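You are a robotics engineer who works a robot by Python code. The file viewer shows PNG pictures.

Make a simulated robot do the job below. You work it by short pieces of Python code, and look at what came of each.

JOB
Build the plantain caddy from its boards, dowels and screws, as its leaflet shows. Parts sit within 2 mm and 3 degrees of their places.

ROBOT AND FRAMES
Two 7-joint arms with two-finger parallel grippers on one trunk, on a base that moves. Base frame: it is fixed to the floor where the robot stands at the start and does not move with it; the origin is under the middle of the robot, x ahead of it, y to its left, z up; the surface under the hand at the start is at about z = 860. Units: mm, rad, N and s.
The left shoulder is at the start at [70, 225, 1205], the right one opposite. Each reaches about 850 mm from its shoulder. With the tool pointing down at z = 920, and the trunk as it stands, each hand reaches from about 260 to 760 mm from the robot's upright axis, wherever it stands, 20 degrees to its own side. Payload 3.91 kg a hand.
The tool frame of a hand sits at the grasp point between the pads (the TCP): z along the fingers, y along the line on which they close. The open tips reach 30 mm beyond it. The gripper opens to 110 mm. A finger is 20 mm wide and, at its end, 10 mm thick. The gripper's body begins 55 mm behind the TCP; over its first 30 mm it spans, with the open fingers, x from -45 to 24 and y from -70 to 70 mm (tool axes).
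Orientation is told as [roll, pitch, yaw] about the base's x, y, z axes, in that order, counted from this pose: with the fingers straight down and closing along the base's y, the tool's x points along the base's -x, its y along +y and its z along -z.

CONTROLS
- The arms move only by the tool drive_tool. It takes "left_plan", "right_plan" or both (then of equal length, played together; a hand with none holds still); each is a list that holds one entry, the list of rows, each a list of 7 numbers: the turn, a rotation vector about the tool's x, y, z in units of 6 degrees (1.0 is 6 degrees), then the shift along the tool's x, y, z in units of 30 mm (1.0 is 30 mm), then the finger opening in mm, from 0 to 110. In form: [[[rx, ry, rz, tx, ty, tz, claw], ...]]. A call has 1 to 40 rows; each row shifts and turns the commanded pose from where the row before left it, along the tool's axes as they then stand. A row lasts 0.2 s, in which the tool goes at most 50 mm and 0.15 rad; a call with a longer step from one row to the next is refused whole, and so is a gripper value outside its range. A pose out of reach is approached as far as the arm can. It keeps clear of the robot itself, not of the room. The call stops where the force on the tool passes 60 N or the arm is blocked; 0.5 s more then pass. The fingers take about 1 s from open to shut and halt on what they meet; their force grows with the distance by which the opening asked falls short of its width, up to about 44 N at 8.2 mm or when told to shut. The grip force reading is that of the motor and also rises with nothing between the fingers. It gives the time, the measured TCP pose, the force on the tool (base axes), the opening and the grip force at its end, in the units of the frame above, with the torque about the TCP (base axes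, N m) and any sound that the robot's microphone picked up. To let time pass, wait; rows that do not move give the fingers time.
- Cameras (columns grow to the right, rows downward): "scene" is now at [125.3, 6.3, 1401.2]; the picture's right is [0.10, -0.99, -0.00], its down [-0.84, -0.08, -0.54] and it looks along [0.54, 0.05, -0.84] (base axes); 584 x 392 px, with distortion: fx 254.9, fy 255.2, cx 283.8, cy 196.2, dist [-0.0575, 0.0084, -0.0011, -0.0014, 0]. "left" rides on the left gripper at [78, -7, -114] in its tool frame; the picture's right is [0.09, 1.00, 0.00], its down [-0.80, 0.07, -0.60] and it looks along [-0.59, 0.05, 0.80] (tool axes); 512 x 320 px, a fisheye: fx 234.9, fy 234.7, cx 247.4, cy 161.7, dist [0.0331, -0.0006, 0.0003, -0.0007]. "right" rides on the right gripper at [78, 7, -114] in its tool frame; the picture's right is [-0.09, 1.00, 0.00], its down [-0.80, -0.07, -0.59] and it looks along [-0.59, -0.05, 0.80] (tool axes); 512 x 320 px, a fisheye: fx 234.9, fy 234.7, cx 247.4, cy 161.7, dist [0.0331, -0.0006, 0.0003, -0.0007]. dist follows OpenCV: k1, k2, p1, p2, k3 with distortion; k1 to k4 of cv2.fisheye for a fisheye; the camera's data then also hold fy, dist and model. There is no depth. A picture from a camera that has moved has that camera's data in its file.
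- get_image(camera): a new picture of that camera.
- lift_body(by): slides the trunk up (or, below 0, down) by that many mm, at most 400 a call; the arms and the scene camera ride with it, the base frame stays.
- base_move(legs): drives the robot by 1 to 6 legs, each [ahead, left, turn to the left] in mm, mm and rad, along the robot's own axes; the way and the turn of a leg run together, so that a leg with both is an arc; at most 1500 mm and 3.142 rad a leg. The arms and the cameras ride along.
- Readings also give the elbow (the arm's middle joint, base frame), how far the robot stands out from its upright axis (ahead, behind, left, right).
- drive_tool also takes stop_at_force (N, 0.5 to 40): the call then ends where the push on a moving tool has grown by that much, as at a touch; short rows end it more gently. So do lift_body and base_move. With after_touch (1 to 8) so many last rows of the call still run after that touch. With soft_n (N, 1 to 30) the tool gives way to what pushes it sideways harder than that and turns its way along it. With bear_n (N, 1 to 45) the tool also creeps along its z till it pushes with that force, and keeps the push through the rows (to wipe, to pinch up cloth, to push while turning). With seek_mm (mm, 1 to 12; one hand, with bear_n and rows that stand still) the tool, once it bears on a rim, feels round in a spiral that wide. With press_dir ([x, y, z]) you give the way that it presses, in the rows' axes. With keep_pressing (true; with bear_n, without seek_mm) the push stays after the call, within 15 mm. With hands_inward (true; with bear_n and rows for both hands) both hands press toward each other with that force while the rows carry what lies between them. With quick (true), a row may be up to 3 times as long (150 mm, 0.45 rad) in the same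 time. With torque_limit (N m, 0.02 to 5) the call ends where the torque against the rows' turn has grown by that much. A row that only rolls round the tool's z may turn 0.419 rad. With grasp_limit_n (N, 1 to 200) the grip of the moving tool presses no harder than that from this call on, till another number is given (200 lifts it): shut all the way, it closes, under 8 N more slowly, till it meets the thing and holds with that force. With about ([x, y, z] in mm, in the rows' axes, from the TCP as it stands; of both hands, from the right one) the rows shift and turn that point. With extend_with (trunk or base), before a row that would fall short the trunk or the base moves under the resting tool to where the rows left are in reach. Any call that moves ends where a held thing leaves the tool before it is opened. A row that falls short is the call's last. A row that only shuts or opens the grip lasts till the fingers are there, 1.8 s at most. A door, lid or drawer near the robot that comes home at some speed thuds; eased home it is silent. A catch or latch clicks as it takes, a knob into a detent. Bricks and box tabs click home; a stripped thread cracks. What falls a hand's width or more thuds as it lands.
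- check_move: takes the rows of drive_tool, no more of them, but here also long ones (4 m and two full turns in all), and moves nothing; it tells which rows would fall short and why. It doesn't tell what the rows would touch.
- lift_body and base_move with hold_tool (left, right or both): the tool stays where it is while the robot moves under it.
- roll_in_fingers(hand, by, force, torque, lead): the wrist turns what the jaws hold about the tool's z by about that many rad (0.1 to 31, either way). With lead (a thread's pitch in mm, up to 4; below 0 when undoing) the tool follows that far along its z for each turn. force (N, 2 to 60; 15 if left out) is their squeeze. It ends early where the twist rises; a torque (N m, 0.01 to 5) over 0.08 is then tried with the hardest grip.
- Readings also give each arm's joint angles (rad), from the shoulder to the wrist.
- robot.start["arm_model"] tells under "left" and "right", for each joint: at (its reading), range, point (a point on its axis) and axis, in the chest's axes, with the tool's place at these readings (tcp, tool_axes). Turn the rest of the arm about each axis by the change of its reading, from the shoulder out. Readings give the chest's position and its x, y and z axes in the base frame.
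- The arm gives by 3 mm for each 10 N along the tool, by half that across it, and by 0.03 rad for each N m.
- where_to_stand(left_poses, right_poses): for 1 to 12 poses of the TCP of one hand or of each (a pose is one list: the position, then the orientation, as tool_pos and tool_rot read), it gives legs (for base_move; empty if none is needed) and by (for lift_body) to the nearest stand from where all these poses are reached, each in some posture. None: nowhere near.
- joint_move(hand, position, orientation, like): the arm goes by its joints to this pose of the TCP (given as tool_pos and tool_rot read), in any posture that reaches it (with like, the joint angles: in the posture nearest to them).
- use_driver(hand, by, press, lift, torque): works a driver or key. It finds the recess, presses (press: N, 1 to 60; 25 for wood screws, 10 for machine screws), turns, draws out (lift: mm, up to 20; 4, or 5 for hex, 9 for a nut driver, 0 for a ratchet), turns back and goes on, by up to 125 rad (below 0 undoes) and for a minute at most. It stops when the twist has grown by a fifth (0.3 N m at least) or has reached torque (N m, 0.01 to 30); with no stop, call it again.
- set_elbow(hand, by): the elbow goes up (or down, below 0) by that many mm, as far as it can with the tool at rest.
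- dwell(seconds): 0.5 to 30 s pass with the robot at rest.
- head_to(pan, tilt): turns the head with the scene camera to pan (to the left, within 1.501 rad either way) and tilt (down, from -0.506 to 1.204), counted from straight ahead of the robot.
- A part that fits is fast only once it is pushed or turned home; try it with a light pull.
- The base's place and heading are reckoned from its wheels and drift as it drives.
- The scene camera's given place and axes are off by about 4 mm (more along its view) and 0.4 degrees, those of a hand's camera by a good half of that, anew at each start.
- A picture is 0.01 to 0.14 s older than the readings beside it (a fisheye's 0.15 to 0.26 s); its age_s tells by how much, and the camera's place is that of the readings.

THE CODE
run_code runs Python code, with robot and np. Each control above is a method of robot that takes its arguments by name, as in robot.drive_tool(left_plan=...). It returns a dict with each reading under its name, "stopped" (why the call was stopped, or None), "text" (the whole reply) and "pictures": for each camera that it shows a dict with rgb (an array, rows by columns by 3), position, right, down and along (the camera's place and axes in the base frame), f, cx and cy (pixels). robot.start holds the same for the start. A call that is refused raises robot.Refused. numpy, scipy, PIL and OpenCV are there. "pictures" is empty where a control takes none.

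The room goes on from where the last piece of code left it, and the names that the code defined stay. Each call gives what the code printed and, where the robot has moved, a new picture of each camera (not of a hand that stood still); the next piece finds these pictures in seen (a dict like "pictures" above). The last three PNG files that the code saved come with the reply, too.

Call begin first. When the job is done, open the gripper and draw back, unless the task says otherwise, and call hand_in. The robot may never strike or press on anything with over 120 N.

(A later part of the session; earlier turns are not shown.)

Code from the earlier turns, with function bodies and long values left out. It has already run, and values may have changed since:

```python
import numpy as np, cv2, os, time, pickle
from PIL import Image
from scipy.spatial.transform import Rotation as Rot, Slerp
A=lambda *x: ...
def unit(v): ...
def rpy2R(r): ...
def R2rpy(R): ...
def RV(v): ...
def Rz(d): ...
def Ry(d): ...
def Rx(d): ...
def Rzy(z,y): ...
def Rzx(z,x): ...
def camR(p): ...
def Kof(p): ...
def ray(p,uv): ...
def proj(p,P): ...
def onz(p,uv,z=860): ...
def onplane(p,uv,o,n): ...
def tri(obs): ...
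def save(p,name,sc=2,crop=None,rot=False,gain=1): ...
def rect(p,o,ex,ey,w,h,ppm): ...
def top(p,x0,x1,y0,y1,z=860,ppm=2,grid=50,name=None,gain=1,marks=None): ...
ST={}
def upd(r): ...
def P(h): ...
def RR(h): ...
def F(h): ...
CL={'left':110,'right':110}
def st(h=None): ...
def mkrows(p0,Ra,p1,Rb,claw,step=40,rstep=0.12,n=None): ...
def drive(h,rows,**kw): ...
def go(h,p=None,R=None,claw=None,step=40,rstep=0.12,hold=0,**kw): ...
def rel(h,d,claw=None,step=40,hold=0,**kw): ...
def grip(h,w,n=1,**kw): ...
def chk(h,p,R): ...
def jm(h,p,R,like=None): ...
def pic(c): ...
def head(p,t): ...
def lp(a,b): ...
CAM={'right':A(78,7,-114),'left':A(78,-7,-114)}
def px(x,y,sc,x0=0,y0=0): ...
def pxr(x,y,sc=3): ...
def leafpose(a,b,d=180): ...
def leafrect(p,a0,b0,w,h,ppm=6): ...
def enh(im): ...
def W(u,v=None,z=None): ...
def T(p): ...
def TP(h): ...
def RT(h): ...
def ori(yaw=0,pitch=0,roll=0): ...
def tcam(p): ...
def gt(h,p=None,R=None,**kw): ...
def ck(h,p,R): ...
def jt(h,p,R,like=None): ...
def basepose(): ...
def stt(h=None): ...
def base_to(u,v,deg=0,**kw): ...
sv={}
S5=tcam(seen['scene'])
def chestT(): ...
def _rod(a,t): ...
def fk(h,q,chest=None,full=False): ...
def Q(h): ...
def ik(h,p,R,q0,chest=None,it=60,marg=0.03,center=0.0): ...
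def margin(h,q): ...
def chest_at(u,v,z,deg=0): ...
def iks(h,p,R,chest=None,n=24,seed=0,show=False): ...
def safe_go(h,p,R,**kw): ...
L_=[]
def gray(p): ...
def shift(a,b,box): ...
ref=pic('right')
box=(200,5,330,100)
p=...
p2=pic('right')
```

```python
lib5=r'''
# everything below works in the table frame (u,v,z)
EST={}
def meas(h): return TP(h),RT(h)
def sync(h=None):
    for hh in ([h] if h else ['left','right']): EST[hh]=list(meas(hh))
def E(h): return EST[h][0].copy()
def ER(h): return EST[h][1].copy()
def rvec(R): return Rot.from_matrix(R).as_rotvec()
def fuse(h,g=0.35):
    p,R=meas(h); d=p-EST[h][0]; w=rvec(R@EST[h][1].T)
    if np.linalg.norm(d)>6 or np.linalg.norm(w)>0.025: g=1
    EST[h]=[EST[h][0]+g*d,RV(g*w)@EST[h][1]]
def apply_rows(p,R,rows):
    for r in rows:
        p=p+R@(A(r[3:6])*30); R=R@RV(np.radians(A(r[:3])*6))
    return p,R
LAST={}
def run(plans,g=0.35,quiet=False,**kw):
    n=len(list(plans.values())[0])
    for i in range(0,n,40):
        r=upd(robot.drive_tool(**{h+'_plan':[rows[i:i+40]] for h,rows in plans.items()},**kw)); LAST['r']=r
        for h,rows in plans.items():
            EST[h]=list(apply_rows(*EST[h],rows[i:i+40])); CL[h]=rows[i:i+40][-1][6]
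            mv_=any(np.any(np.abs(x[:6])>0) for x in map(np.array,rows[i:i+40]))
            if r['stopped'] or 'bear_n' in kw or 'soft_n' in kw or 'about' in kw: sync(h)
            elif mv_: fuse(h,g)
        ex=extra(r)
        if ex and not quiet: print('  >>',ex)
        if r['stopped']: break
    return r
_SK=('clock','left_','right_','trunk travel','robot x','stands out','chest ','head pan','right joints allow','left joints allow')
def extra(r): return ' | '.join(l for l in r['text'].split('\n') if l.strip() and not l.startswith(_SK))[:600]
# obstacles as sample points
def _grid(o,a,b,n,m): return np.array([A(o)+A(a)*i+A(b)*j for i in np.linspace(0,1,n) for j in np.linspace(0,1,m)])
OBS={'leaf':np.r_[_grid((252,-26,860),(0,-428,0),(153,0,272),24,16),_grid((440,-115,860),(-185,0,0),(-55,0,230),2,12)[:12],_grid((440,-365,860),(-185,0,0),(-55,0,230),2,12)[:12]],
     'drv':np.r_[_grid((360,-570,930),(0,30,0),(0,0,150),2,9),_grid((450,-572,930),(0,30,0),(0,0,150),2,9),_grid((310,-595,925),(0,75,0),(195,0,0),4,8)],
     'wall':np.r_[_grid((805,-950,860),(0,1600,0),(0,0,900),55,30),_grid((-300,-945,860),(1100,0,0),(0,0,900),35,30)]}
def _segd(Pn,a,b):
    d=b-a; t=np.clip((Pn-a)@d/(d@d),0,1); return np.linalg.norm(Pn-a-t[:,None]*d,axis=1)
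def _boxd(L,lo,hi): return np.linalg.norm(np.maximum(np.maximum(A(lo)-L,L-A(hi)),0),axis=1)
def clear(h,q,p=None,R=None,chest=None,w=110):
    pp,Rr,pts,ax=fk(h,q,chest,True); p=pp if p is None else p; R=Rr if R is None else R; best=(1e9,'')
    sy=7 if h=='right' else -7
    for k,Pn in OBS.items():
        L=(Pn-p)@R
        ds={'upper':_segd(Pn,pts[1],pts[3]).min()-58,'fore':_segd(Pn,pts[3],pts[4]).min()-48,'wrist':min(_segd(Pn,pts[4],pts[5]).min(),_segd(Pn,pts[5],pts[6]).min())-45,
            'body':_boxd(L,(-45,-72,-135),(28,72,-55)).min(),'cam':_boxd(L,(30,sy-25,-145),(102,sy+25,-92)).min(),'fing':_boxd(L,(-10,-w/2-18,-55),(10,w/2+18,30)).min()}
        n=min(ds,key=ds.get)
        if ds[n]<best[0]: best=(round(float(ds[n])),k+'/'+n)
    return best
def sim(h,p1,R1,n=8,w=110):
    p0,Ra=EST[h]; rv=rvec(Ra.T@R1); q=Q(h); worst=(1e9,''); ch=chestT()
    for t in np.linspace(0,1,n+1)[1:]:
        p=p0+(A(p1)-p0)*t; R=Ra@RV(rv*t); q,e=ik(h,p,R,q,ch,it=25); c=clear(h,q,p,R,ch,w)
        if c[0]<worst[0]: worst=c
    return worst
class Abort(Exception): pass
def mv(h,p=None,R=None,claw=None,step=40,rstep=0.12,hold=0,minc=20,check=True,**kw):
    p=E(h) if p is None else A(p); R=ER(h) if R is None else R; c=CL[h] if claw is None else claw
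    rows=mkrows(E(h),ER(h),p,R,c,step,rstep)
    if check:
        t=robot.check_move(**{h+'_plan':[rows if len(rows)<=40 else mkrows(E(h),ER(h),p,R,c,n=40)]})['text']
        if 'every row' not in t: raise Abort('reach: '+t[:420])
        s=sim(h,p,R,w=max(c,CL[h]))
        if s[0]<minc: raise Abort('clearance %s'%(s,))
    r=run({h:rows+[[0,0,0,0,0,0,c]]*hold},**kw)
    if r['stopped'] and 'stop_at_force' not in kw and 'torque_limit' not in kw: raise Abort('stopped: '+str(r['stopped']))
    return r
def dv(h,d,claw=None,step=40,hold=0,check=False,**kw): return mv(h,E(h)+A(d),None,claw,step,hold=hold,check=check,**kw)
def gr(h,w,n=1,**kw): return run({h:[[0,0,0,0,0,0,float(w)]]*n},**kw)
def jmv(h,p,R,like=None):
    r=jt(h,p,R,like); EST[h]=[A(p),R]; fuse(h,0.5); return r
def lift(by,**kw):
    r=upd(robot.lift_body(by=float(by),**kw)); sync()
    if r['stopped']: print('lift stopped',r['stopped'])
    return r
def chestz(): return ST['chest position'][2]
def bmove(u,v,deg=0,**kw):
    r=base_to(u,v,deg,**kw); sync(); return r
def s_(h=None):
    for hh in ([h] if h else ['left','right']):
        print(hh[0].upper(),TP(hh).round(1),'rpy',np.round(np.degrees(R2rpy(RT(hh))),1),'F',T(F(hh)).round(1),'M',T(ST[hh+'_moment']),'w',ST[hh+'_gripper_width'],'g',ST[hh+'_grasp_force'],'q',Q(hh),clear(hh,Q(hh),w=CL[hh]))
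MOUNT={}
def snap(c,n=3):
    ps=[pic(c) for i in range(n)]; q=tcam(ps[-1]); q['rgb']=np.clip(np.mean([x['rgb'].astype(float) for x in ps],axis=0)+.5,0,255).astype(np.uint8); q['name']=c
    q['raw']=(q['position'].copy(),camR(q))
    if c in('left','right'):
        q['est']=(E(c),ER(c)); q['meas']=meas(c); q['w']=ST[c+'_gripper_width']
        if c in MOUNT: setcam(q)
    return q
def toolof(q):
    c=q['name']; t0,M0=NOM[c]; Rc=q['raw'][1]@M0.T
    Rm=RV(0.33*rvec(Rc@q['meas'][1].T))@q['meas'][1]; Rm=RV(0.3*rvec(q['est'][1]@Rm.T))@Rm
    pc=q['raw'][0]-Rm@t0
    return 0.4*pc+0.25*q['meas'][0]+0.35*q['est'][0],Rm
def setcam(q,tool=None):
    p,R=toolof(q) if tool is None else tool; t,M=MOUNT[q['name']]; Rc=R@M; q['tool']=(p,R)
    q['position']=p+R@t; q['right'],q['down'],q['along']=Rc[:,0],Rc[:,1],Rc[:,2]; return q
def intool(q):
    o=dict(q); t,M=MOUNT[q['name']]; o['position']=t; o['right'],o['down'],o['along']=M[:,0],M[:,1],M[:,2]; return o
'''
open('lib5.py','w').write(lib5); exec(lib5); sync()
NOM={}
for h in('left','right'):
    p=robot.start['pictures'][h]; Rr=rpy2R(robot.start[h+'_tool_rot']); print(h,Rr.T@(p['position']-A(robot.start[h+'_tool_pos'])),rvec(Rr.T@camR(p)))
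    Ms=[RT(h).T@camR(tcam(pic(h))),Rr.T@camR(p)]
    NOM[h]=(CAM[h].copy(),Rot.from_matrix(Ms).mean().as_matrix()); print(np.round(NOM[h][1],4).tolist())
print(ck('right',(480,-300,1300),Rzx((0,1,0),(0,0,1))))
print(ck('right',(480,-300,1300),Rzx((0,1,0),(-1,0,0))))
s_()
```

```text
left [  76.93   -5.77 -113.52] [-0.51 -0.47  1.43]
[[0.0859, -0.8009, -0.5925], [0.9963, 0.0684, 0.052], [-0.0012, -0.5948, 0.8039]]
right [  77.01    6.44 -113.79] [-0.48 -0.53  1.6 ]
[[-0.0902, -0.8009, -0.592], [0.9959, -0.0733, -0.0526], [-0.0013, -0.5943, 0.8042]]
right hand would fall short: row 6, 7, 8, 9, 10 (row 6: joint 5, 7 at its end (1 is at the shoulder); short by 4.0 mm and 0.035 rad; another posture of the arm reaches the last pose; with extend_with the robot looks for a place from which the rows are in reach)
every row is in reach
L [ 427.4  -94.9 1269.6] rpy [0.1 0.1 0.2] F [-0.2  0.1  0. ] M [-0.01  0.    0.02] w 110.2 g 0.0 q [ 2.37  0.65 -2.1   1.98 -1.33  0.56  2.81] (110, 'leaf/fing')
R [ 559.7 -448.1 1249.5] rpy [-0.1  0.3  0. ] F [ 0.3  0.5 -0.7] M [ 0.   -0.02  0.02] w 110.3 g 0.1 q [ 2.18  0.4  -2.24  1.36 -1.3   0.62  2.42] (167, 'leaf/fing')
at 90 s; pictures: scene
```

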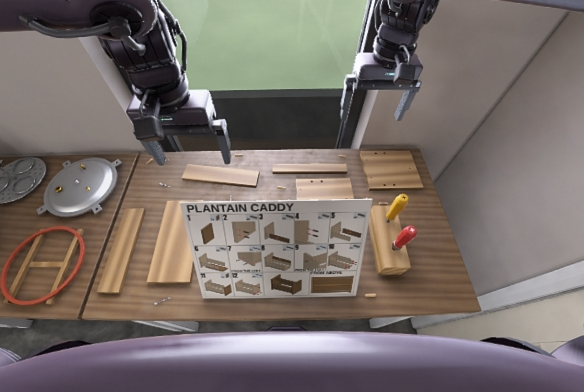

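```python
for h in NOM: MOUNT[h]=(NOM[h][0].copy(),NOM[h][1].copy())
mv('left',(420,60,1300),ori())
head(0,0.8); Sx=snap('scene',1); cpos=Sx['position']; print(cpos)
pt=A(360,-200,1370); d=unit(pt-cpos-A(0,50,0))
Ra=Rzy((0,1,0),-d) 
print(Ra, ck('right',pt,Ra))
mv('right',(480,-350,1330),Rzx((0,1,-1),(-1,0,0)))
mv('right',pt,Ra,claw=20,hold=5); s_('right'); g1=snap('scene')
Rb=Ra@Rz(-90)
mv('right',pt,Rb,claw=20,hold=2); s_('right'); g2=snap('scene')
def toolview(q,h,ex,ey,o,w,hh,ppm=4):
    p,R=EST[h]; im=rect(q,p+R@A(o),R@A(ex),R@A(ey),w,hh,ppm); ov=im.copy()
    for i in range(0,int(w)+1,20): cv2.line(ov,(int(i*ppm),0),(int(i*ppm),im.shape[0]),(0,255,255),1)
    for i in range(0,int(hh)+1,20): cv2.line(ov,(0,int(i*ppm)),(im.shape[1],int(i*ppm)),(0,255,255),1)
    return cv2.addWeighted(ov,.3,im,.7,0)
b=toolview(g2,'right',(0,0,-1),(0,1,0),(0,-100,40),260,200,3.5)
ERb=ER('right'); EST['right'][1]=Ra; a=toolview(g1,'right',(0,0,-1),(1,0,0),(-80,0,40),260,200,3.5); EST['right'][1]=ERb
Image.fromarray(np.hstack([a,b])).save('a.png')
```

```text
[ 126.32 -254.57 1612.9 ]
[[-0.72 -0.69  0.  ]
 [ 0.    0.    1.  ]
 [-0.69  0.72  0.  ]] every row is in reach
R [ 360.  -199.5 1370.5] rpy [ 90.2 -43.7  -0.2] F [ 0.4 -0.7 -0.5] M [-0.01 -0.02 -0.02] w 20.1 g 0.0 q [ 1.59  1.01 -1.71  2.29  0.08  0.31  2.3 ] (165, 'wall/upper')
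R [ 361.1 -199.5 1370. ] rpy [ -90.4  -46.1 -180. ] F [-0.6  0.5 -0.1] M [ 0.01  0.01 -0.04] w 20.1 g 0.2 q [ 1.74  1.   -1.87  2.29  0.17  0.3   0.77] (142, 'leaf/cam')
at 102 s; pictures: scene, right, left, a.png
```

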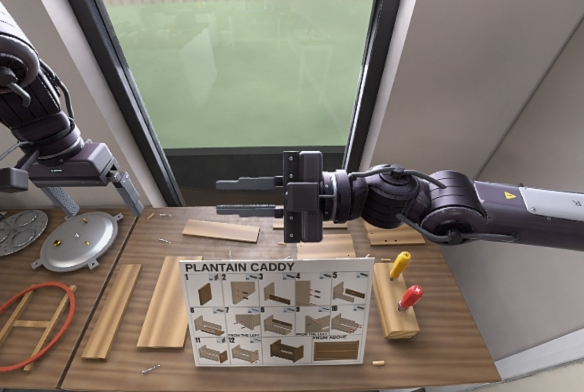

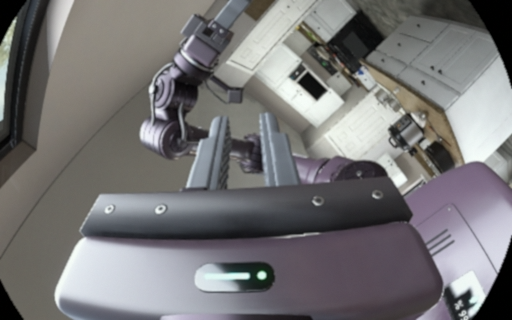

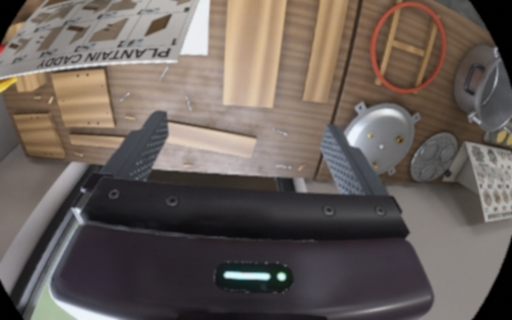

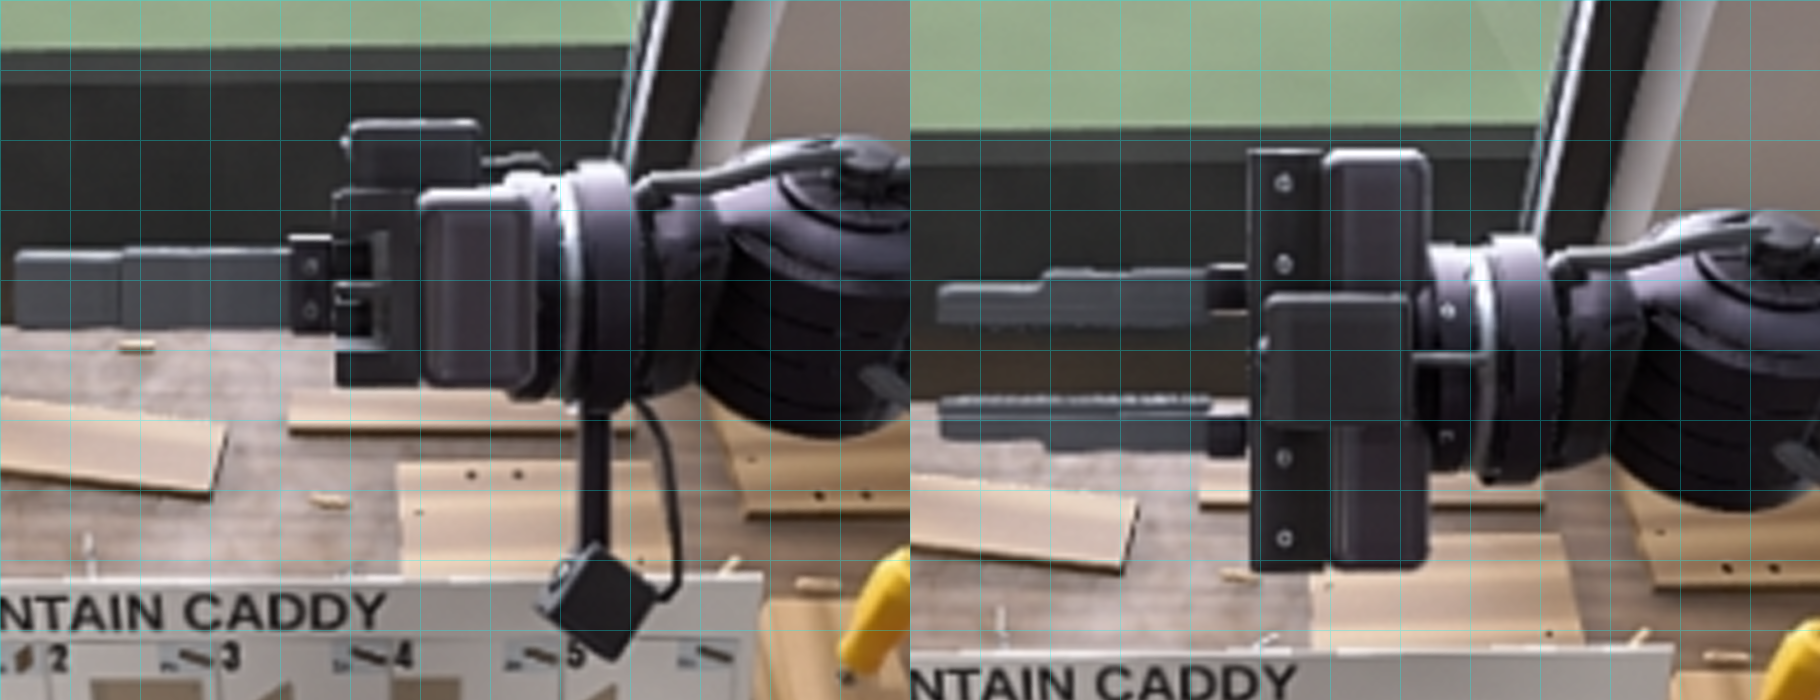

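```python
mv('right',(420,-420,1320),Rzx((0,1,-1),(-1,0,0)))
mv('right',(380,-480,1300),ori(45))
head(0,1.0)
bmove(-30,40)
mv('left',(450,190,1150),ori(),claw=0,hold=4)
lift(-100); s_()
```

```text
base [-36.21  45.31  -0.33] None
L [ 451.   190.2 1050.9] rpy [0.1 0.1 0. ] F [-0.4  0.   0.9] M [-0.01 -0.02  0.02] w 0.0 g 33.6 q [ 2.04  0.55 -2.14  1.79 -1.18  0.31  2.77] (146, 'leaf/body')
R [ 357.1 -182.6 1200. ] rpy [-0.2  0.  44.9] F [-0.1  0.   0.2] M [-0.01 -0.02 -0.03] w 20.1 g 0.0 q [ 2.63  0.83 -2.25  2.14 -1.38  0.64  1.92] (47, 'leaf/fing')
at 118 s; pictures: scene, right, left
```

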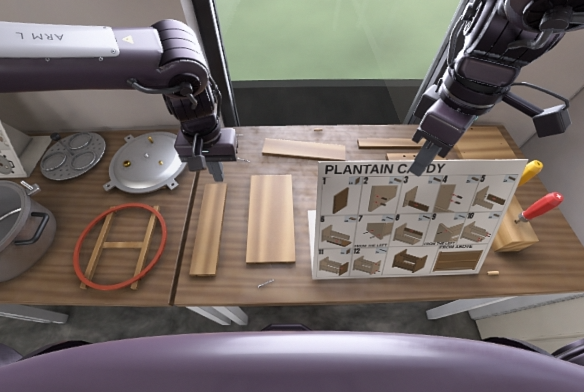

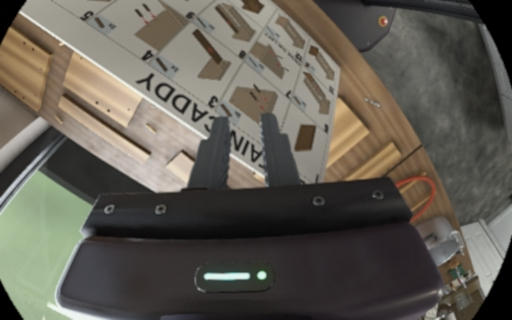

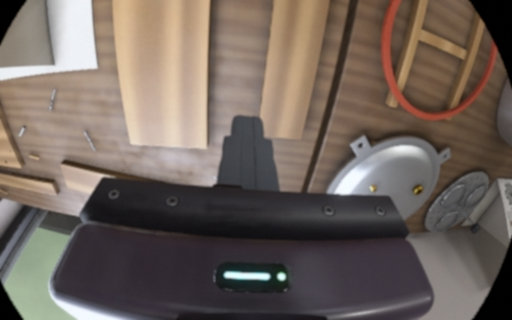

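```python
lib6=r'''
def lift(by,**kw):
    c,Rc=chestT()
    for h in('left','right'):
        if kw.get('hold_tool') in (h,'both'): continue
        s=clear(h,Q(h),chest=(c+A(0,0,by),Rc),w=CL[h])
        if s[0]<35 or (by<0 and E(h)[2]+by<905): raise Abort('lift: %s %s'%(h,s))
    r=upd(robot.lift_body(by=float(by),**kw)); sync()
    if r['stopped']: print('lift stopped',r['stopped'])
    return r
def bmove(u,v,deg=0,minc=30,**kw):
    c,Rc=chestT(); b=basepose()
    for h in('left','right'):
        if kw.get('hold_tool') in (h,'both'): continue
        for t,a in [(t,0) for t in np.linspace(0,1,9)]+[(1,.5),(1,1)]:
            Rr=Rz((deg-b[2])*a); s=clear(h,Q(h),chest=(Rr@(c-A(b[0],b[1],0))+A(b[0]+(u-b[0])*t,b[1]+(v-b[1])*t,0),Rr@Rc),w=CL[h])
            if s[0]<minc: raise Abort('base: %s %s'%(h,s))
    r=base_to(u,v,deg,**kw); sync(); return r
def force(h,t=0.5):
    r=upd(robot.dwell(seconds=t)); return T(F(h))
def touch(h,d,f=3,step=2,**kw):
    """move by d in short rows till the push has grown by f"""
    d=A(d); n=int(min(40,max(1,np.ceil(np.linalg.norm(d)/step))))
    r=run({h:mkrows(E(h),ER(h),E(h)+d,ER(h),CL[h],n=n)},stop_at_force=f,quiet=True,**kw); return r['stopped']
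'''
open('lib6.py','w').write(lib6); exec(lib6)
mv('right',(330,-200,1280),ori(45))
for p in [(450,178),(450,247),(450,80)]:
    mv('left',(p[0],p[1],925),ori(),claw=0,hold=1)
    s=touch('left',(0,0,-45),3,1.5); print(s); s_('left'); print(extra(LAST['r']))
    dv('left',(0,0,30))
```

```text
stopped in row 25 (left hand): the force on the tool changed by as much as was asked; the commanded pose now lies on the row's line, as far along as the tool got
L [451.  176.3 889.9] rpy [0.1 0.1 0. ] F [-0.1 -1.3  0.4] M [-0.01 -0.04  0.03] w 0.0 g 33.9 q [ 1.59  0.48 -2.09  1.58 -1.07  0.01  2.67] (146, 'leaf/body')
stopped in row 25 (left hand): the force on the tool changed by as much as was asked; the commanded pose now lies on the row's line, as far along as the tool got
stopped in row 15 (left hand): the force on the tool changed by as much as was asked; the commanded pose now lies on the row's line, as far along as the tool got
L [449.6 248.3 906.4] rpy [-0.2 -0.2 -0.1] F [1.  0.  0.5] M [0.   0.01 0.01] w 0.0 g 33.4 q [ 1.67  0.69 -2.13  1.67 -1.07  0.03  2.55] (211, 'leaf/body')
stopped in row 15 (left hand): the force on the tool changed by as much as was asked; the commanded pose now lies on the row's line, as far along as the tool got
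stopped in row 14 (left hand): the force on the tool changed by as much as was asked; the commanded pose now lies on the row's line, as far along as the tool got
L [450.9  77.4 906.8] rpy [-0.1  0.2  0. ] F [ 0.3 -0.1  0.6] M [ 0.01  0.02 -0.01] w 0.0 g 34.2 q [ 1.56  0.23 -2.    1.44 -1.14  0.04  2.81] (65, 'leaf/body')
stopped in row 14 (left hand): the force on the tool changed by as much as was asked; the commanded pose now lies on the row's line, as far along as the tool got
at 140 s; pictures: scene, right, left
```

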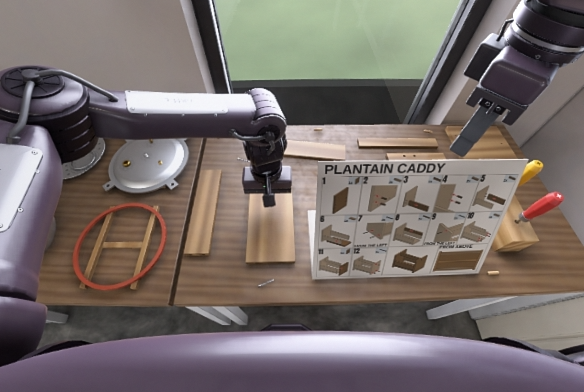

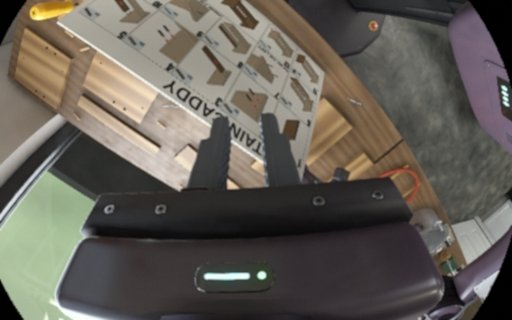

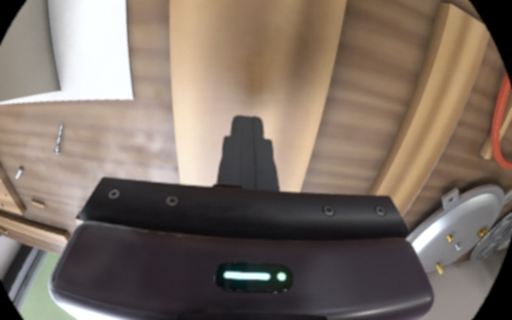

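```python
Sx=snap('scene')
a=top(S5,200,800,-50,450,z=876,ppm=1.2); b=top(Sx,200,800,-50,450,z=876,ppm=1.2)
Image.fromarray(np.hstack([a,b])).save('a.png'); print(basepose(),ST['chest position'],ST['chest axes'])
```

```text
[-36.3   45.34  -0.33] [-39.4, 33.3, 1301.4] [[0.9681, 0.2504, -0.0037], [-0.2504, 0.9682, 0.0009], [0.0038, 0.0, 1.0]]
at 140 s; pictures: a.png
```

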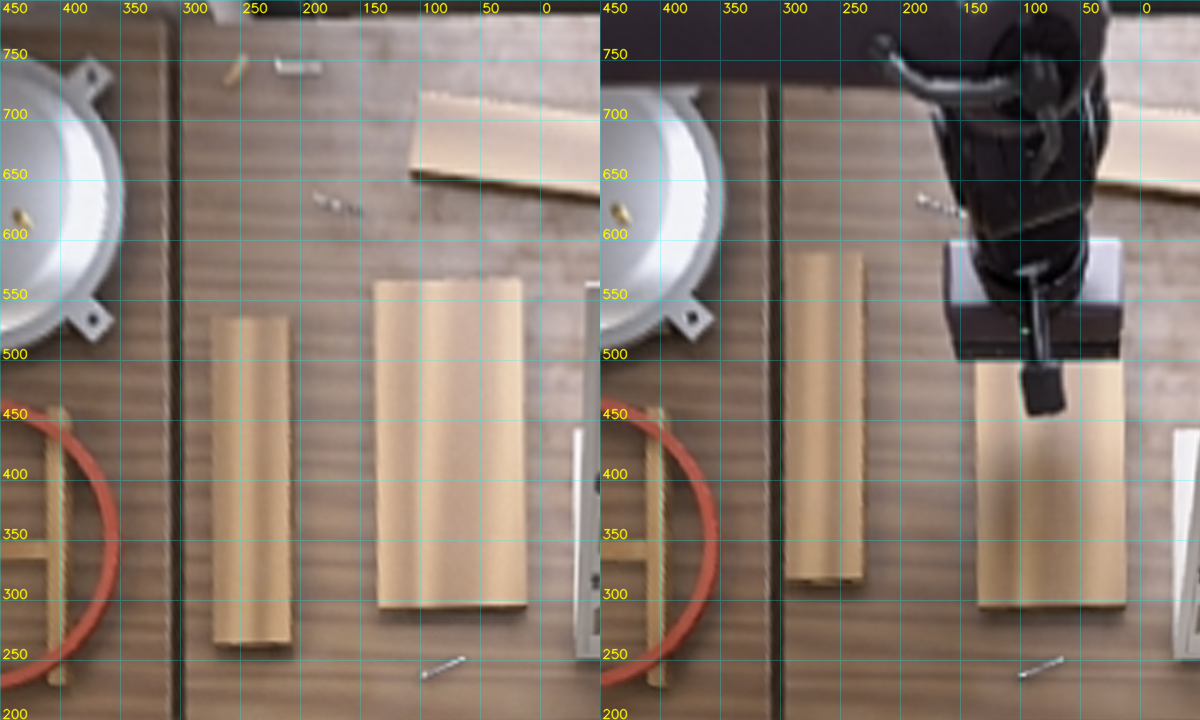

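```python
mv('left',(400,170,1080),ori(-90),claw=110,hold=3); s_('left')
q=snap('left'); top(q,200,700,-60,330,z=876,ppm=2,name='a.png')
```

```text
L [ 399.5  170.5 1080. ] rpy [  0.2   0.1 -89.8] F [-0.2 -0.3  0.3] M [ 0.   -0.03  0.03] w 110.1 g 0.1 q [ 2.09  0.6  -2.04  2.   -1.25  0.31  1.36] (152, 'leaf/body')
at 143 s; pictures: scene, left, a.png
```

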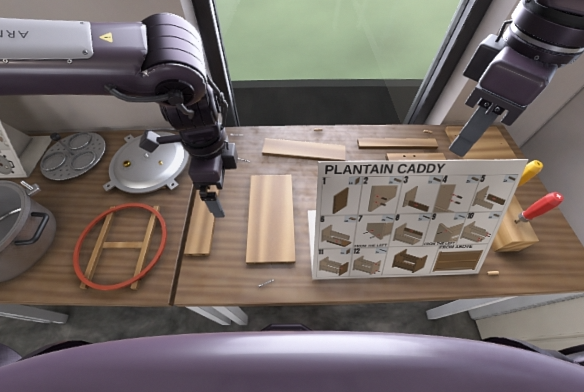

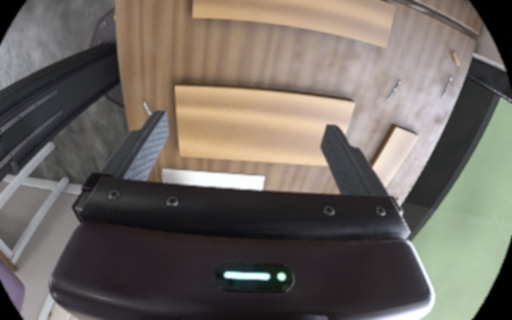

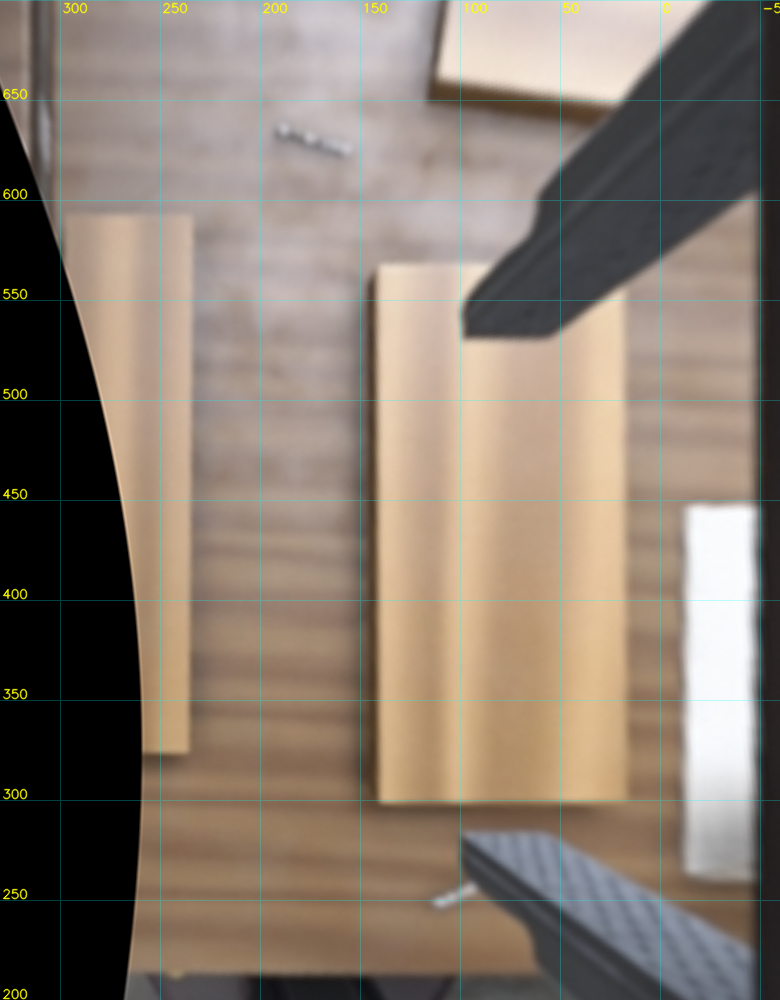

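```python
mv('left',(433,172,960),ori(-90),claw=100)
mv('left',(433,172,894),None,step=20,hold=1)
r=mv('left',(433,122,894),None,step=4,stop_at_force=10); print(r['stopped']); s_('left')
dv('left',(0,12,0)); dv('left',(0,0,80))
mv('left',(440,263,1060),ori(0),claw=110,hold=2); s_('left')
q=snap('left'); top(q,300,650,-60,330,z=876,ppm=2,name='a.png')
```

```text
None
L [431.9 121.6 894.2] rpy [  0.1   0.2 -89.8] F [0.4 0.9 0.5] M [ 0.    0.   -0.03] w 100.2 g 0.0 q [ 1.67  0.3  -2.19  1.6  -0.98  0.07  1.31] (102, 'leaf/fore')
L [ 442.1  263.2 1060.7] rpy [-0.1  0.2 -0.4] F [ 0.1  0.6 -0.6] M [-0.   -0.04  0.04] w 109.9 g 0.1 q [ 2.03  0.79 -2.09  1.85 -1.31  0.26  2.58] (217, 'leaf/body')
at 155 s; pictures: scene, left, a.png
```

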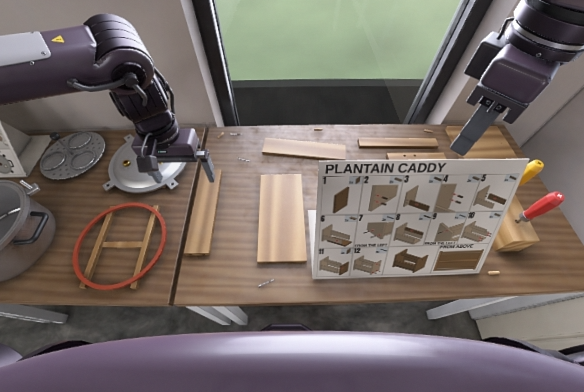

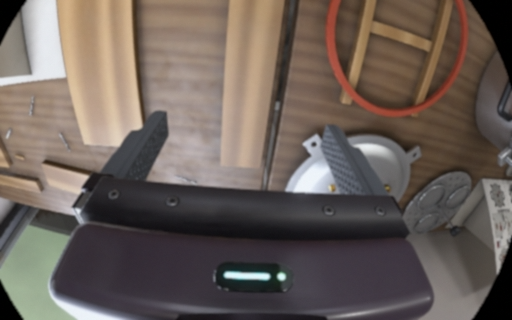

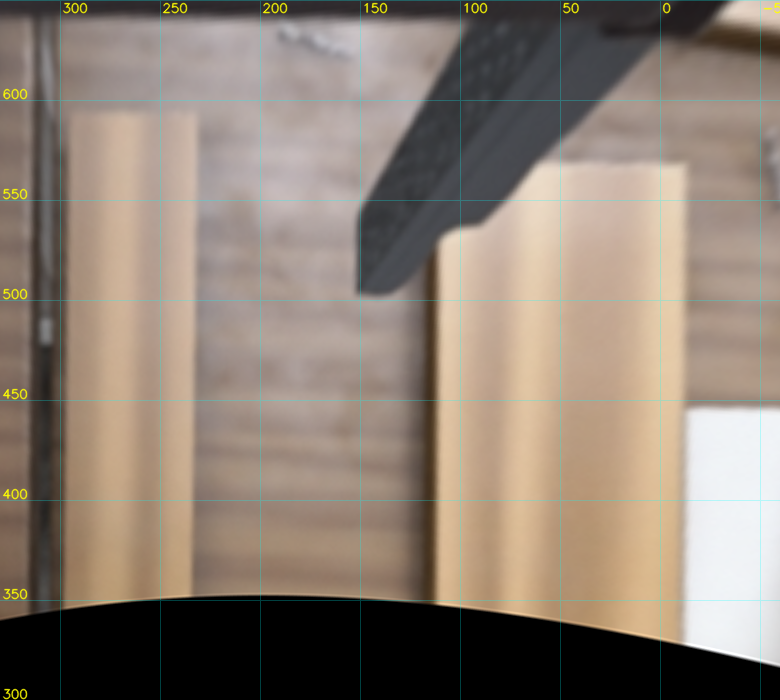

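```python
mv('left',(458,264,940),ori(0),claw=84,hold=2)
f0=force('left',2)
s=touch('left',(0,0,-48),4,3); print(s); s_('left')
gr('left',0); s_('left')
dv('left',(0,0,45),step=10,hold=2); f1=force('left',2); print(f1-f0); s_('left')
q=snap('left'); save(q,'a.png',2,(100,0,400,200))
mv('left',(435,70,940),None,step=25,hold=2)
s=touch('left',(0,0,-40),4,2); print(s); s_('left')
gr('left',84); dv('left',(0,0,40))
```

```text
None
L [456.8 264.5 895.3] rpy [-0.1  0.1 -0.3] F [-0.8  0.9  0.4] M [ 0.    0.   -0.01] w 84.1 g 0.1 q [ 1.63  0.68 -2.15  1.59 -1.03  0.04  2.48] (228, 'leaf/body')
L [456.9 264.4 895. ] rpy [ 0.   0.2 -0.3] F [-1.3  0.5  2.5] M [-0.02 -0.16  0.02] w 63.6 g 44.0 q [ 1.63  0.68 -2.14  1.59 -1.03  0.04  2.48] (228, 'leaf/body')
[-1.08  0.6  -2.  ]
L [457.5 265.1 937.7] rpy [-0.   0.3 -0.2] F [-1.3  0.8 -1.9] M [0.02 0.   0.  ] w 63.3 g 43.4 q [ 1.71  0.73 -2.1   1.66 -1.13  0.07  2.5 ] (224, 'leaf/body')
stopped in row 17 (left hand): the force on the tool changed by as much as was asked; the commanded pose now lies on the row's line, as far along as the tool got
L [435.7  68.7 910.1] rpy [ 0.1  0.2 -0.4] F [-0.7 -0.  -1.6] M [-0.02 -0.07 -0.04] w 63.5 g 44.0 q [ 1.54  0.22 -1.97  1.48 -1.16  0.01  2.84] (49, 'leaf/body')
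at 176 s; pictures: scene, left, a.png
```

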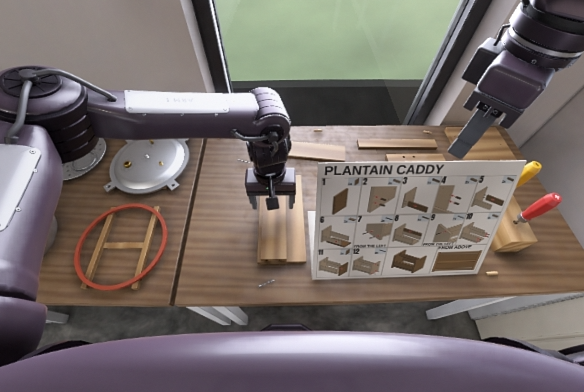

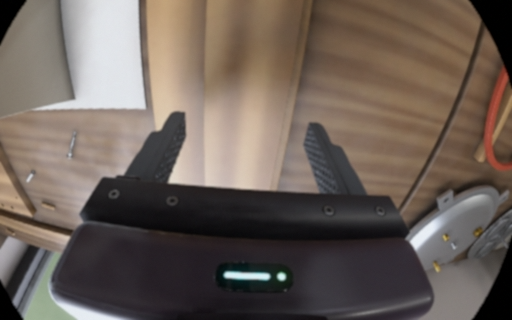

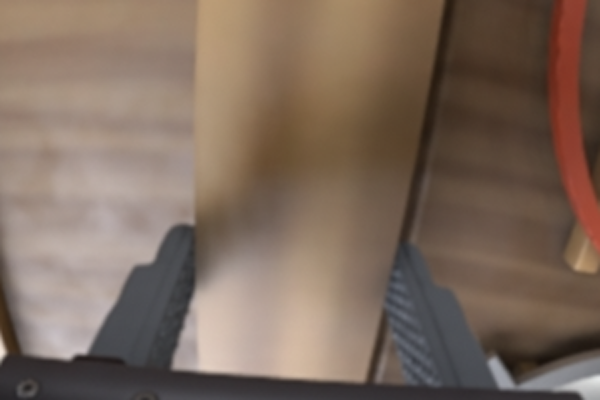

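```python
def wrench(h,t=1.0):
    r=upd(robot.dwell(seconds=t)); return T(F(h)),T(ST[h+'_moment'])
mv('left',(550,69,945),ori(0),claw=84,hold=2)
w0=wrench('left',2); print(w0)
mv('left',(550,69,907),None,step=8,hold=3); s_('left')
gr('left',0); s_('left')
for i in range(4):
    dv('left',(0,0,3),hold=2); print(wrench('left',1.0),TP('left'))
q=snap('scene'); 
for lim in (30,20,14,10):
    gr('left',0,3,grasp_limit_n=lim); print(lim,wrench('left',1.5),ST['left_grasp_force'],ST['left_gripper_width'])
gr('left',0,1,grasp_limit_n=200)
s=touch('left',(0,0,-14),4,1); print(s); s_('left')
gr('left',84); dv('left',(0,0,40))
```

```text
(array([-0.27, -0.24,  0.6 ]), array([-0.03, -0.  ,  0.  ]))
L [549.8  67.9 908.2] rpy [-0.2 -0.2  0.2] F [-0.2  0.4 -0.6] M [-0.02  0.01  0.01] w 83.6 g 0.1 q [ 1.51 -0.01 -2.06  0.86 -1.14  0.26  2.53] (97, 'leaf/cam')
L [548.7  68.7 906.4] rpy [-0.2 -0.2  0.1] F [-1.4  0.6  1.3] M [-0.1  -0.25 -0.04] w 63.5 g 44.3 q [ 1.51 -0.02 -2.06  0.85 -1.14  0.27  2.53] (96, 'leaf/cam')
(array([-0.75,  0.3 , -2.3 ]), array([ 0.04, -0.28, -0.02])) [549.23  69.21 907.9 ]
(array([ 0.18,  0.68, -2.2 ]), array([-0.01, -0.2 , -0.03])) [550.1   68.97 913.4 ]
(array([ 0.67,  0.96, -1.6 ]), array([-0.  , -0.2 ,  0.01])) [548.88  68.68 916.6 ]
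(array([ 0.24,  0.14, -2.5 ]), array([ 0.  , -0.22, -0.04])) [549.92  70.26 919.  ]
30 (array([ 0.66,  0.13, -2.4 ]), array([ 0.01, -0.21, -0.01])) 26.9 63.6
20 (array([ 0.12, -1.48, -3.4 ]), array([-0.01, -0.23, -0.03])) 22.2 63.8
14 (array([ 0.17, -0.15, -2.1 ]), array([ 0.02, -0.05,  0.02])) 13.3 64.0
10 (array([-0.05, -1.33, -1.7 ]), array([ 0.02, -0.06, -0.01])) 13.5 64.0
None
L [549.1  70.3 907.1] rpy [0.1 0.7 0.4] F [ 1.7 -1.2  0.8] M [0.03 0.42 0.06] w 63.6 g 42.8 q [ 1.51 -0.03 -2.06  0.83 -1.16  0.28  2.51] (98, 'leaf/cam')
at 205 s; pictures: scene, left
```

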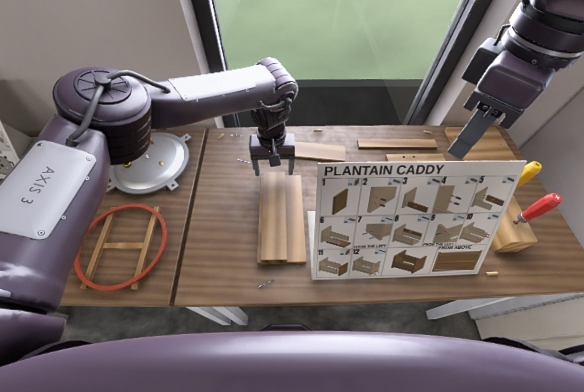

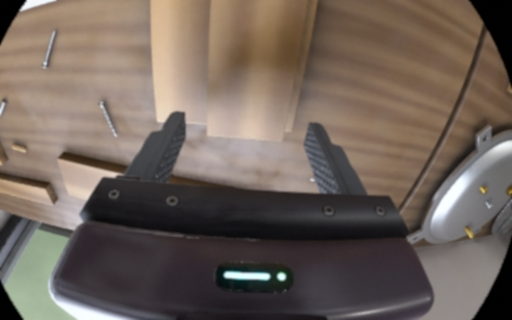

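```python
mv('left',(450,200,1100),ori(-45))
mv('left',(400,250,1230),ori(-90),claw=70)
lift(90)
for cz in (1330,1370,1400,1430):
  for bu in (0,20):
    ch=chest_at(bu,-395,cz)
    for h,p,R in(('left',(563,-285,892),ori(-90)),('right',(563,-505,892),ori(90))):
        o=iks(h,p,R,ch,n=3)
        if o: print(cz,bu,h,'m%.2f'%o[0][0],o[0][1],np.round(o[0][2]),clear(h,o[0][1],chest=ch,w=70))
        else: print(cz,bu,h,None)
s_(); print(ST['stands out'])
```

```text
1330 0 left m0.29 [ 1.37  0.24 -1.87  0.99 -1.17  0.03  0.79] [ 360. -117. 1267.] (49, 'leaf/fore')
1330 0 right m0.29 [ 1.37  0.24 -1.87  0.99 -1.17  0.03  0.78] [ 359. -673. 1267.] (7, 'drv/fing')
1330 20 left m0.30 [ 1.38  0.3  -1.88  1.12 -1.17 -0.01  0.85] [ 377. -100. 1269.] (55, 'leaf/fore')
1330 20 right m0.30 [ 1.38  0.3  -1.88  1.12 -1.17 -0.01  0.85] [ 376. -690. 1270.] (7, 'drv/fing')
1370 0 left m0.31 [ 1.25  0.19 -1.79  0.84 -1.16 -0.06  0.67] [ 352. -131. 1272.] (50, 'leaf/fore')
1370 0 right m0.31 [ 1.25  0.2  -1.79  0.84 -1.16 -0.05  0.67] [ 352. -659. 1273.] (7, 'drv/fing')
1370 20 left m0.32 [ 1.25  0.26 -1.8   0.99 -1.15 -0.09  0.74] [ 370. -111. 1275.] (57, 'leaf/fore')
1370 20 right m0.32 [ 1.25  0.26 -1.8   0.99 -1.15 -0.09  0.74] [ 369. -678. 1275.] (7, 'drv/fing')
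1400 0 left m0.33 [ 1.16  0.14 -1.7   0.69 -1.14 -0.12  0.55] [ 344. -147. 1278.] (51, 'leaf/fore')
1400 0 right m0.33 [ 1.16  0.14 -1.71  0.69 -1.14 -0.11  0.55] [ 344. -642. 1278.] (7, 'drv/fing')
1400 20 left m0.34 [ 1.16  0.22 -1.72  0.86 -1.13 -0.15  0.64] [ 362. -123. 1280.] (57, 'leaf/fore')
1400 20 right m0.34 [ 1.16  0.22 -1.72  0.86 -1.13 -0.15  0.64] [ 362. -666. 1280.] (7, 'drv/fing')
1430 0 left m0.37 [ 1.08  0.06 -1.64  0.49 -1.1  -0.15  0.42] [ 335. -173. 1288.] (53, 'leaf/fore')
1430 0 right m0.37 [ 1.08  0.06 -1.64  0.49 -1.09 -0.14  0.42] [ 335. -616. 1289.] (7, 'drv/fing')
1430 20 left m0.37 [ 1.07  0.16 -1.64  0.71 -1.1  -0.2   0.52] [ 353. -141. 1286.] (58, 'leaf/fore')
1430 20 right m0.37 [ 1.07  0.16 -1.64  0.71 -1.1  -0.2   0.52] [ 353. -649. 1287.] (7, 'drv/fing')
L [ 398.5  250.9 1318.8] rpy [  0.2  -0.3 -90.1] F [ 0.4  0.2 -0.7] M [-0.   -0.01  0.04] w 69.6 g 0.0 q [ 2.64  0.69 -2.29  1.97 -1.34  0.72  1.08] (311, 'leaf/fing')
R [ 329.6 -197.3 1366.7] rpy [ 0.   0.1 44.9] F [ 0.2 -0.1 -0.6] M [-0.03 -0.01  0.01] w 20.1 g 0.0 q [ 2.94  0.78 -2.37  2.12 -1.45  0.88  1.78] (213, 'leaf/fing')
[486.0, 265.0, 482.0, 503.0]
at 211 s; pictures: scene, right, left
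```

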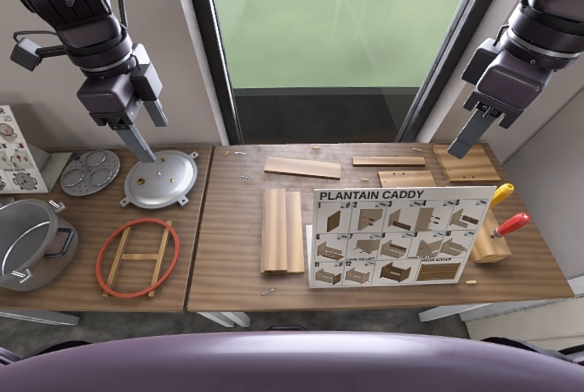

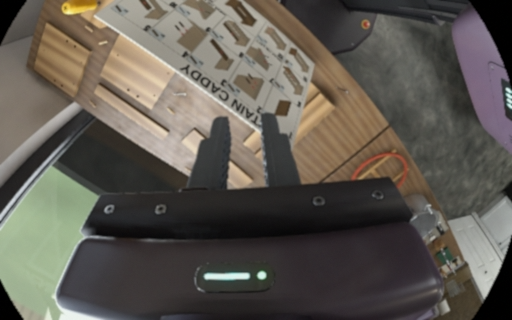

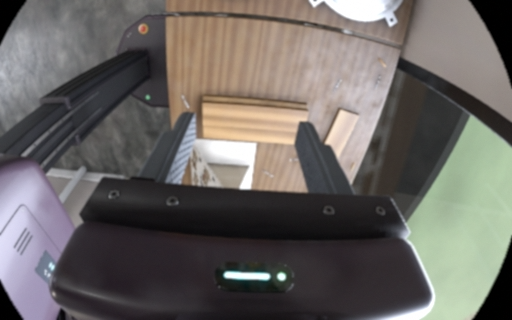

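```python
mv('right',(380,-180,1300),ori(90),claw=50)
mv('left',(400,250,1300),ori(-90),claw=50)
bmove(30,-395)
mv('left',(575,-260,1250),ori(-90)); mv('right',(575,-520,1250),ori(90))
mv('left',(575,-260,1080),ori(-90),hold=1); mv('right',(575,-520,1080),ori(90),hold=2); s_()
ql=snap('left'); qr=snap('right')
Image.fromarray(np.hstack([top(ql,440,700,-560,-230,z=876,ppm=2.2),top(qr,440,700,-560,-230,z=876,ppm=2.2)])).save('a.png')
```

```text
base [  36.59 -404.35   -0.5 ] None
L [ 575.3 -258.3 1078.6] rpy [  0.3   0.  -90.2] F [-0.3  0.5  0.1] M [ 0.01 -0.   -0.01] w 49.8 g 0.1 q [ 1.87  0.42 -2.2   1.5  -1.08  0.3   1.08] (96, 'leaf/body')
R [ 576.7 -523.8 1079.7] rpy [-0.1  0.2 90. ] F [-0.  -0.1  0.2] M [-0.02 -0.    0.01] w 50.0 g 0.0 q [ 1.88  0.3  -2.23  1.46 -1.04  0.35  1.14] (76, 'drv/body')
at 225 s; pictures: scene, right, left, a.png
```

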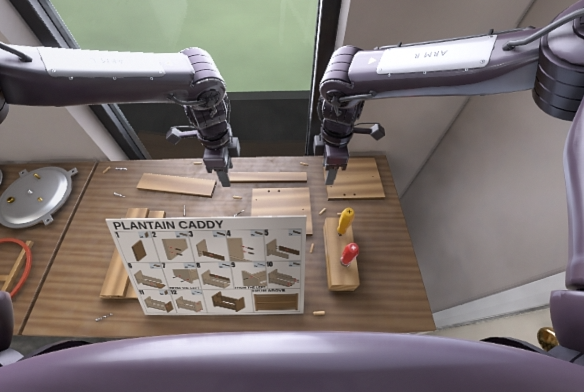

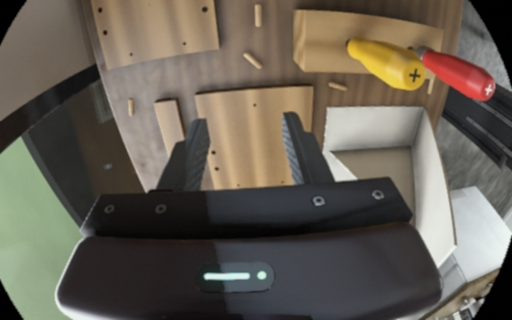

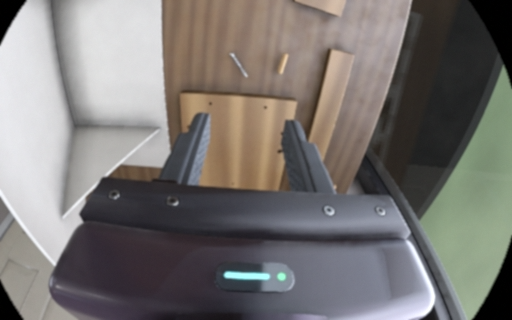

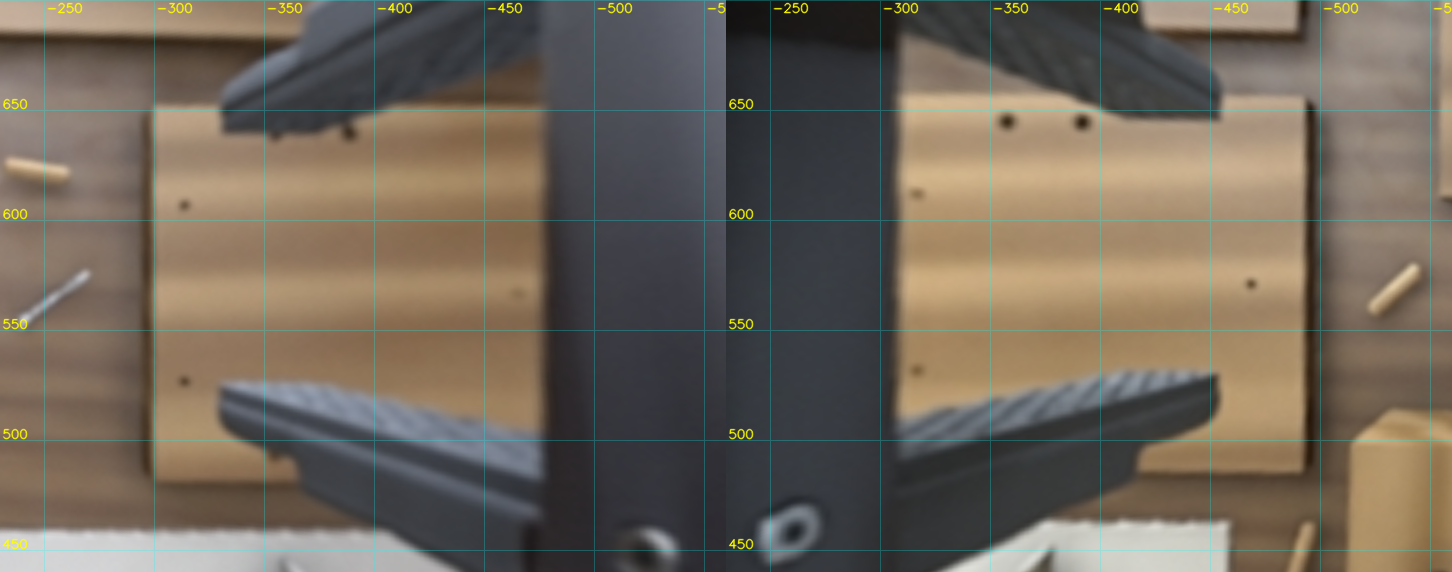

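```python
mv('left',(569,-283,940),ori(-90),hold=1); mv('right',(569,-508,940),ori(90),hold=1,minc=10)
print(touch('left',(0,0,-47),5,3,)); print(touch('right',(0,0,-47),5,3)); s_()
z4=[[0,0,0,0,0,0,50]]*6
r=run({'left':z4,'right':z4},bear_n=14,hands_inward=True); s_()
```

```text
None
None
L [ 571.  -283.7  896.7] rpy [ -0.1  -0.2 -89.7] F [-0.2 -1.3 -1. ] M [0.   0.01 0.02] w 49.8 g 0.0 q [ 1.45  0.24 -2.23  1.15 -0.88  0.15  1.02] (84, 'leaf/body')
R [ 568.5 -506.5  893.7] rpy [-0.1  0.1 90. ] F [ 0.5 -0.8 -0.7] M [ 0.02 -0.01 -0.01] w 50.0 g 0.1 q [ 1.44  0.16 -2.23  1.1  -0.89  0.16  1.03] (17, 'drv/fing')
L [ 569.1 -290.   895.6] rpy [ -0.1   1.  -89.8] F [ 1.1 14.6  3.3] M [ 0.23 -0.03 -0.14] w 49.4 g 0.0 q [ 1.44  0.21 -2.23  1.12 -0.91  0.14  1.03] (80, 'leaf/body')
R [ 567.9 -499.2  894.7] rpy [ 0.1  0.9 90. ] F [  0.7 -11.9   1.8] M [-0.2   0.07  0.21] w 50.1 g 0.8 q [ 1.43  0.13 -2.23  1.07 -0.92  0.17  1.03] (21, 'drv/fing')
at 238 s; pictures: scene, right, left
```

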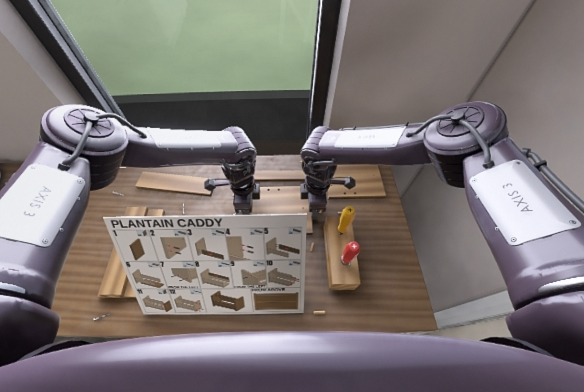

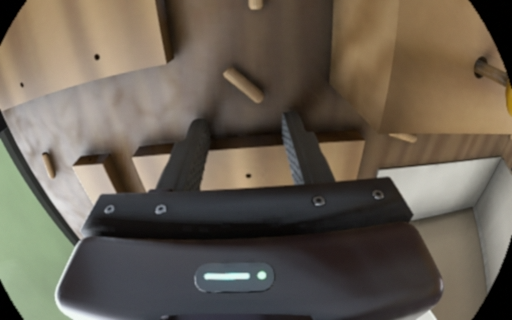

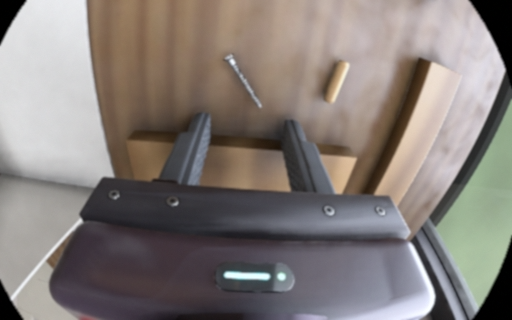

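```python
r=upd(robot.lift_body(by=12)); sync(); print(r['stopped'],extra(r)); s_()
r=upd(robot.lift_body(by=40)); sync(); print(r['stopped'],extra(r)); s_(); print(chestz())
```

```text
None 
L [ 569.7 -290.5  904.8] rpy [ -0.1   1.  -89.8] F [ 1.1 13.7 -2.1] M [ 0.32 -0.03 -0.14] w 49.6 g 0.0 q [ 1.44  0.21 -2.23  1.12 -0.91  0.14  1.03] (81, 'leaf/body')
R [ 566.4 -498.8  905.9] rpy [ 0.1  0.9 90.1] F [  0.5 -14.6  -2.2] M [-0.29 -0.    0.24] w 50.1 g 0.6 q [ 1.43  0.13 -2.23  1.07 -0.92  0.16  1.04] (20, 'drv/fing')
None 
L [ 571.1 -290.5  945.1] rpy [ -0.2   1.  -89.8] F [ 0.8 12.7 -1.5] M [ 0.27 -0.03 -0.12] w 49.6 g 0.2 q [ 1.44  0.21 -2.23  1.12 -0.91  0.14  1.03] (93, 'leaf/body')
R [ 570.1 -498.9  944.6] rpy [ 0.1  0.9 90.1] F [ -1.4 -12.7  -0.9] M [-0.3  -0.02  0.24] w 50.1 g 0.6 q [ 1.43  0.13 -2.23  1.07 -0.91  0.16  1.03] (21, 'drv/fing')
1436.9
at 239 s; pictures: scene, right, left
```

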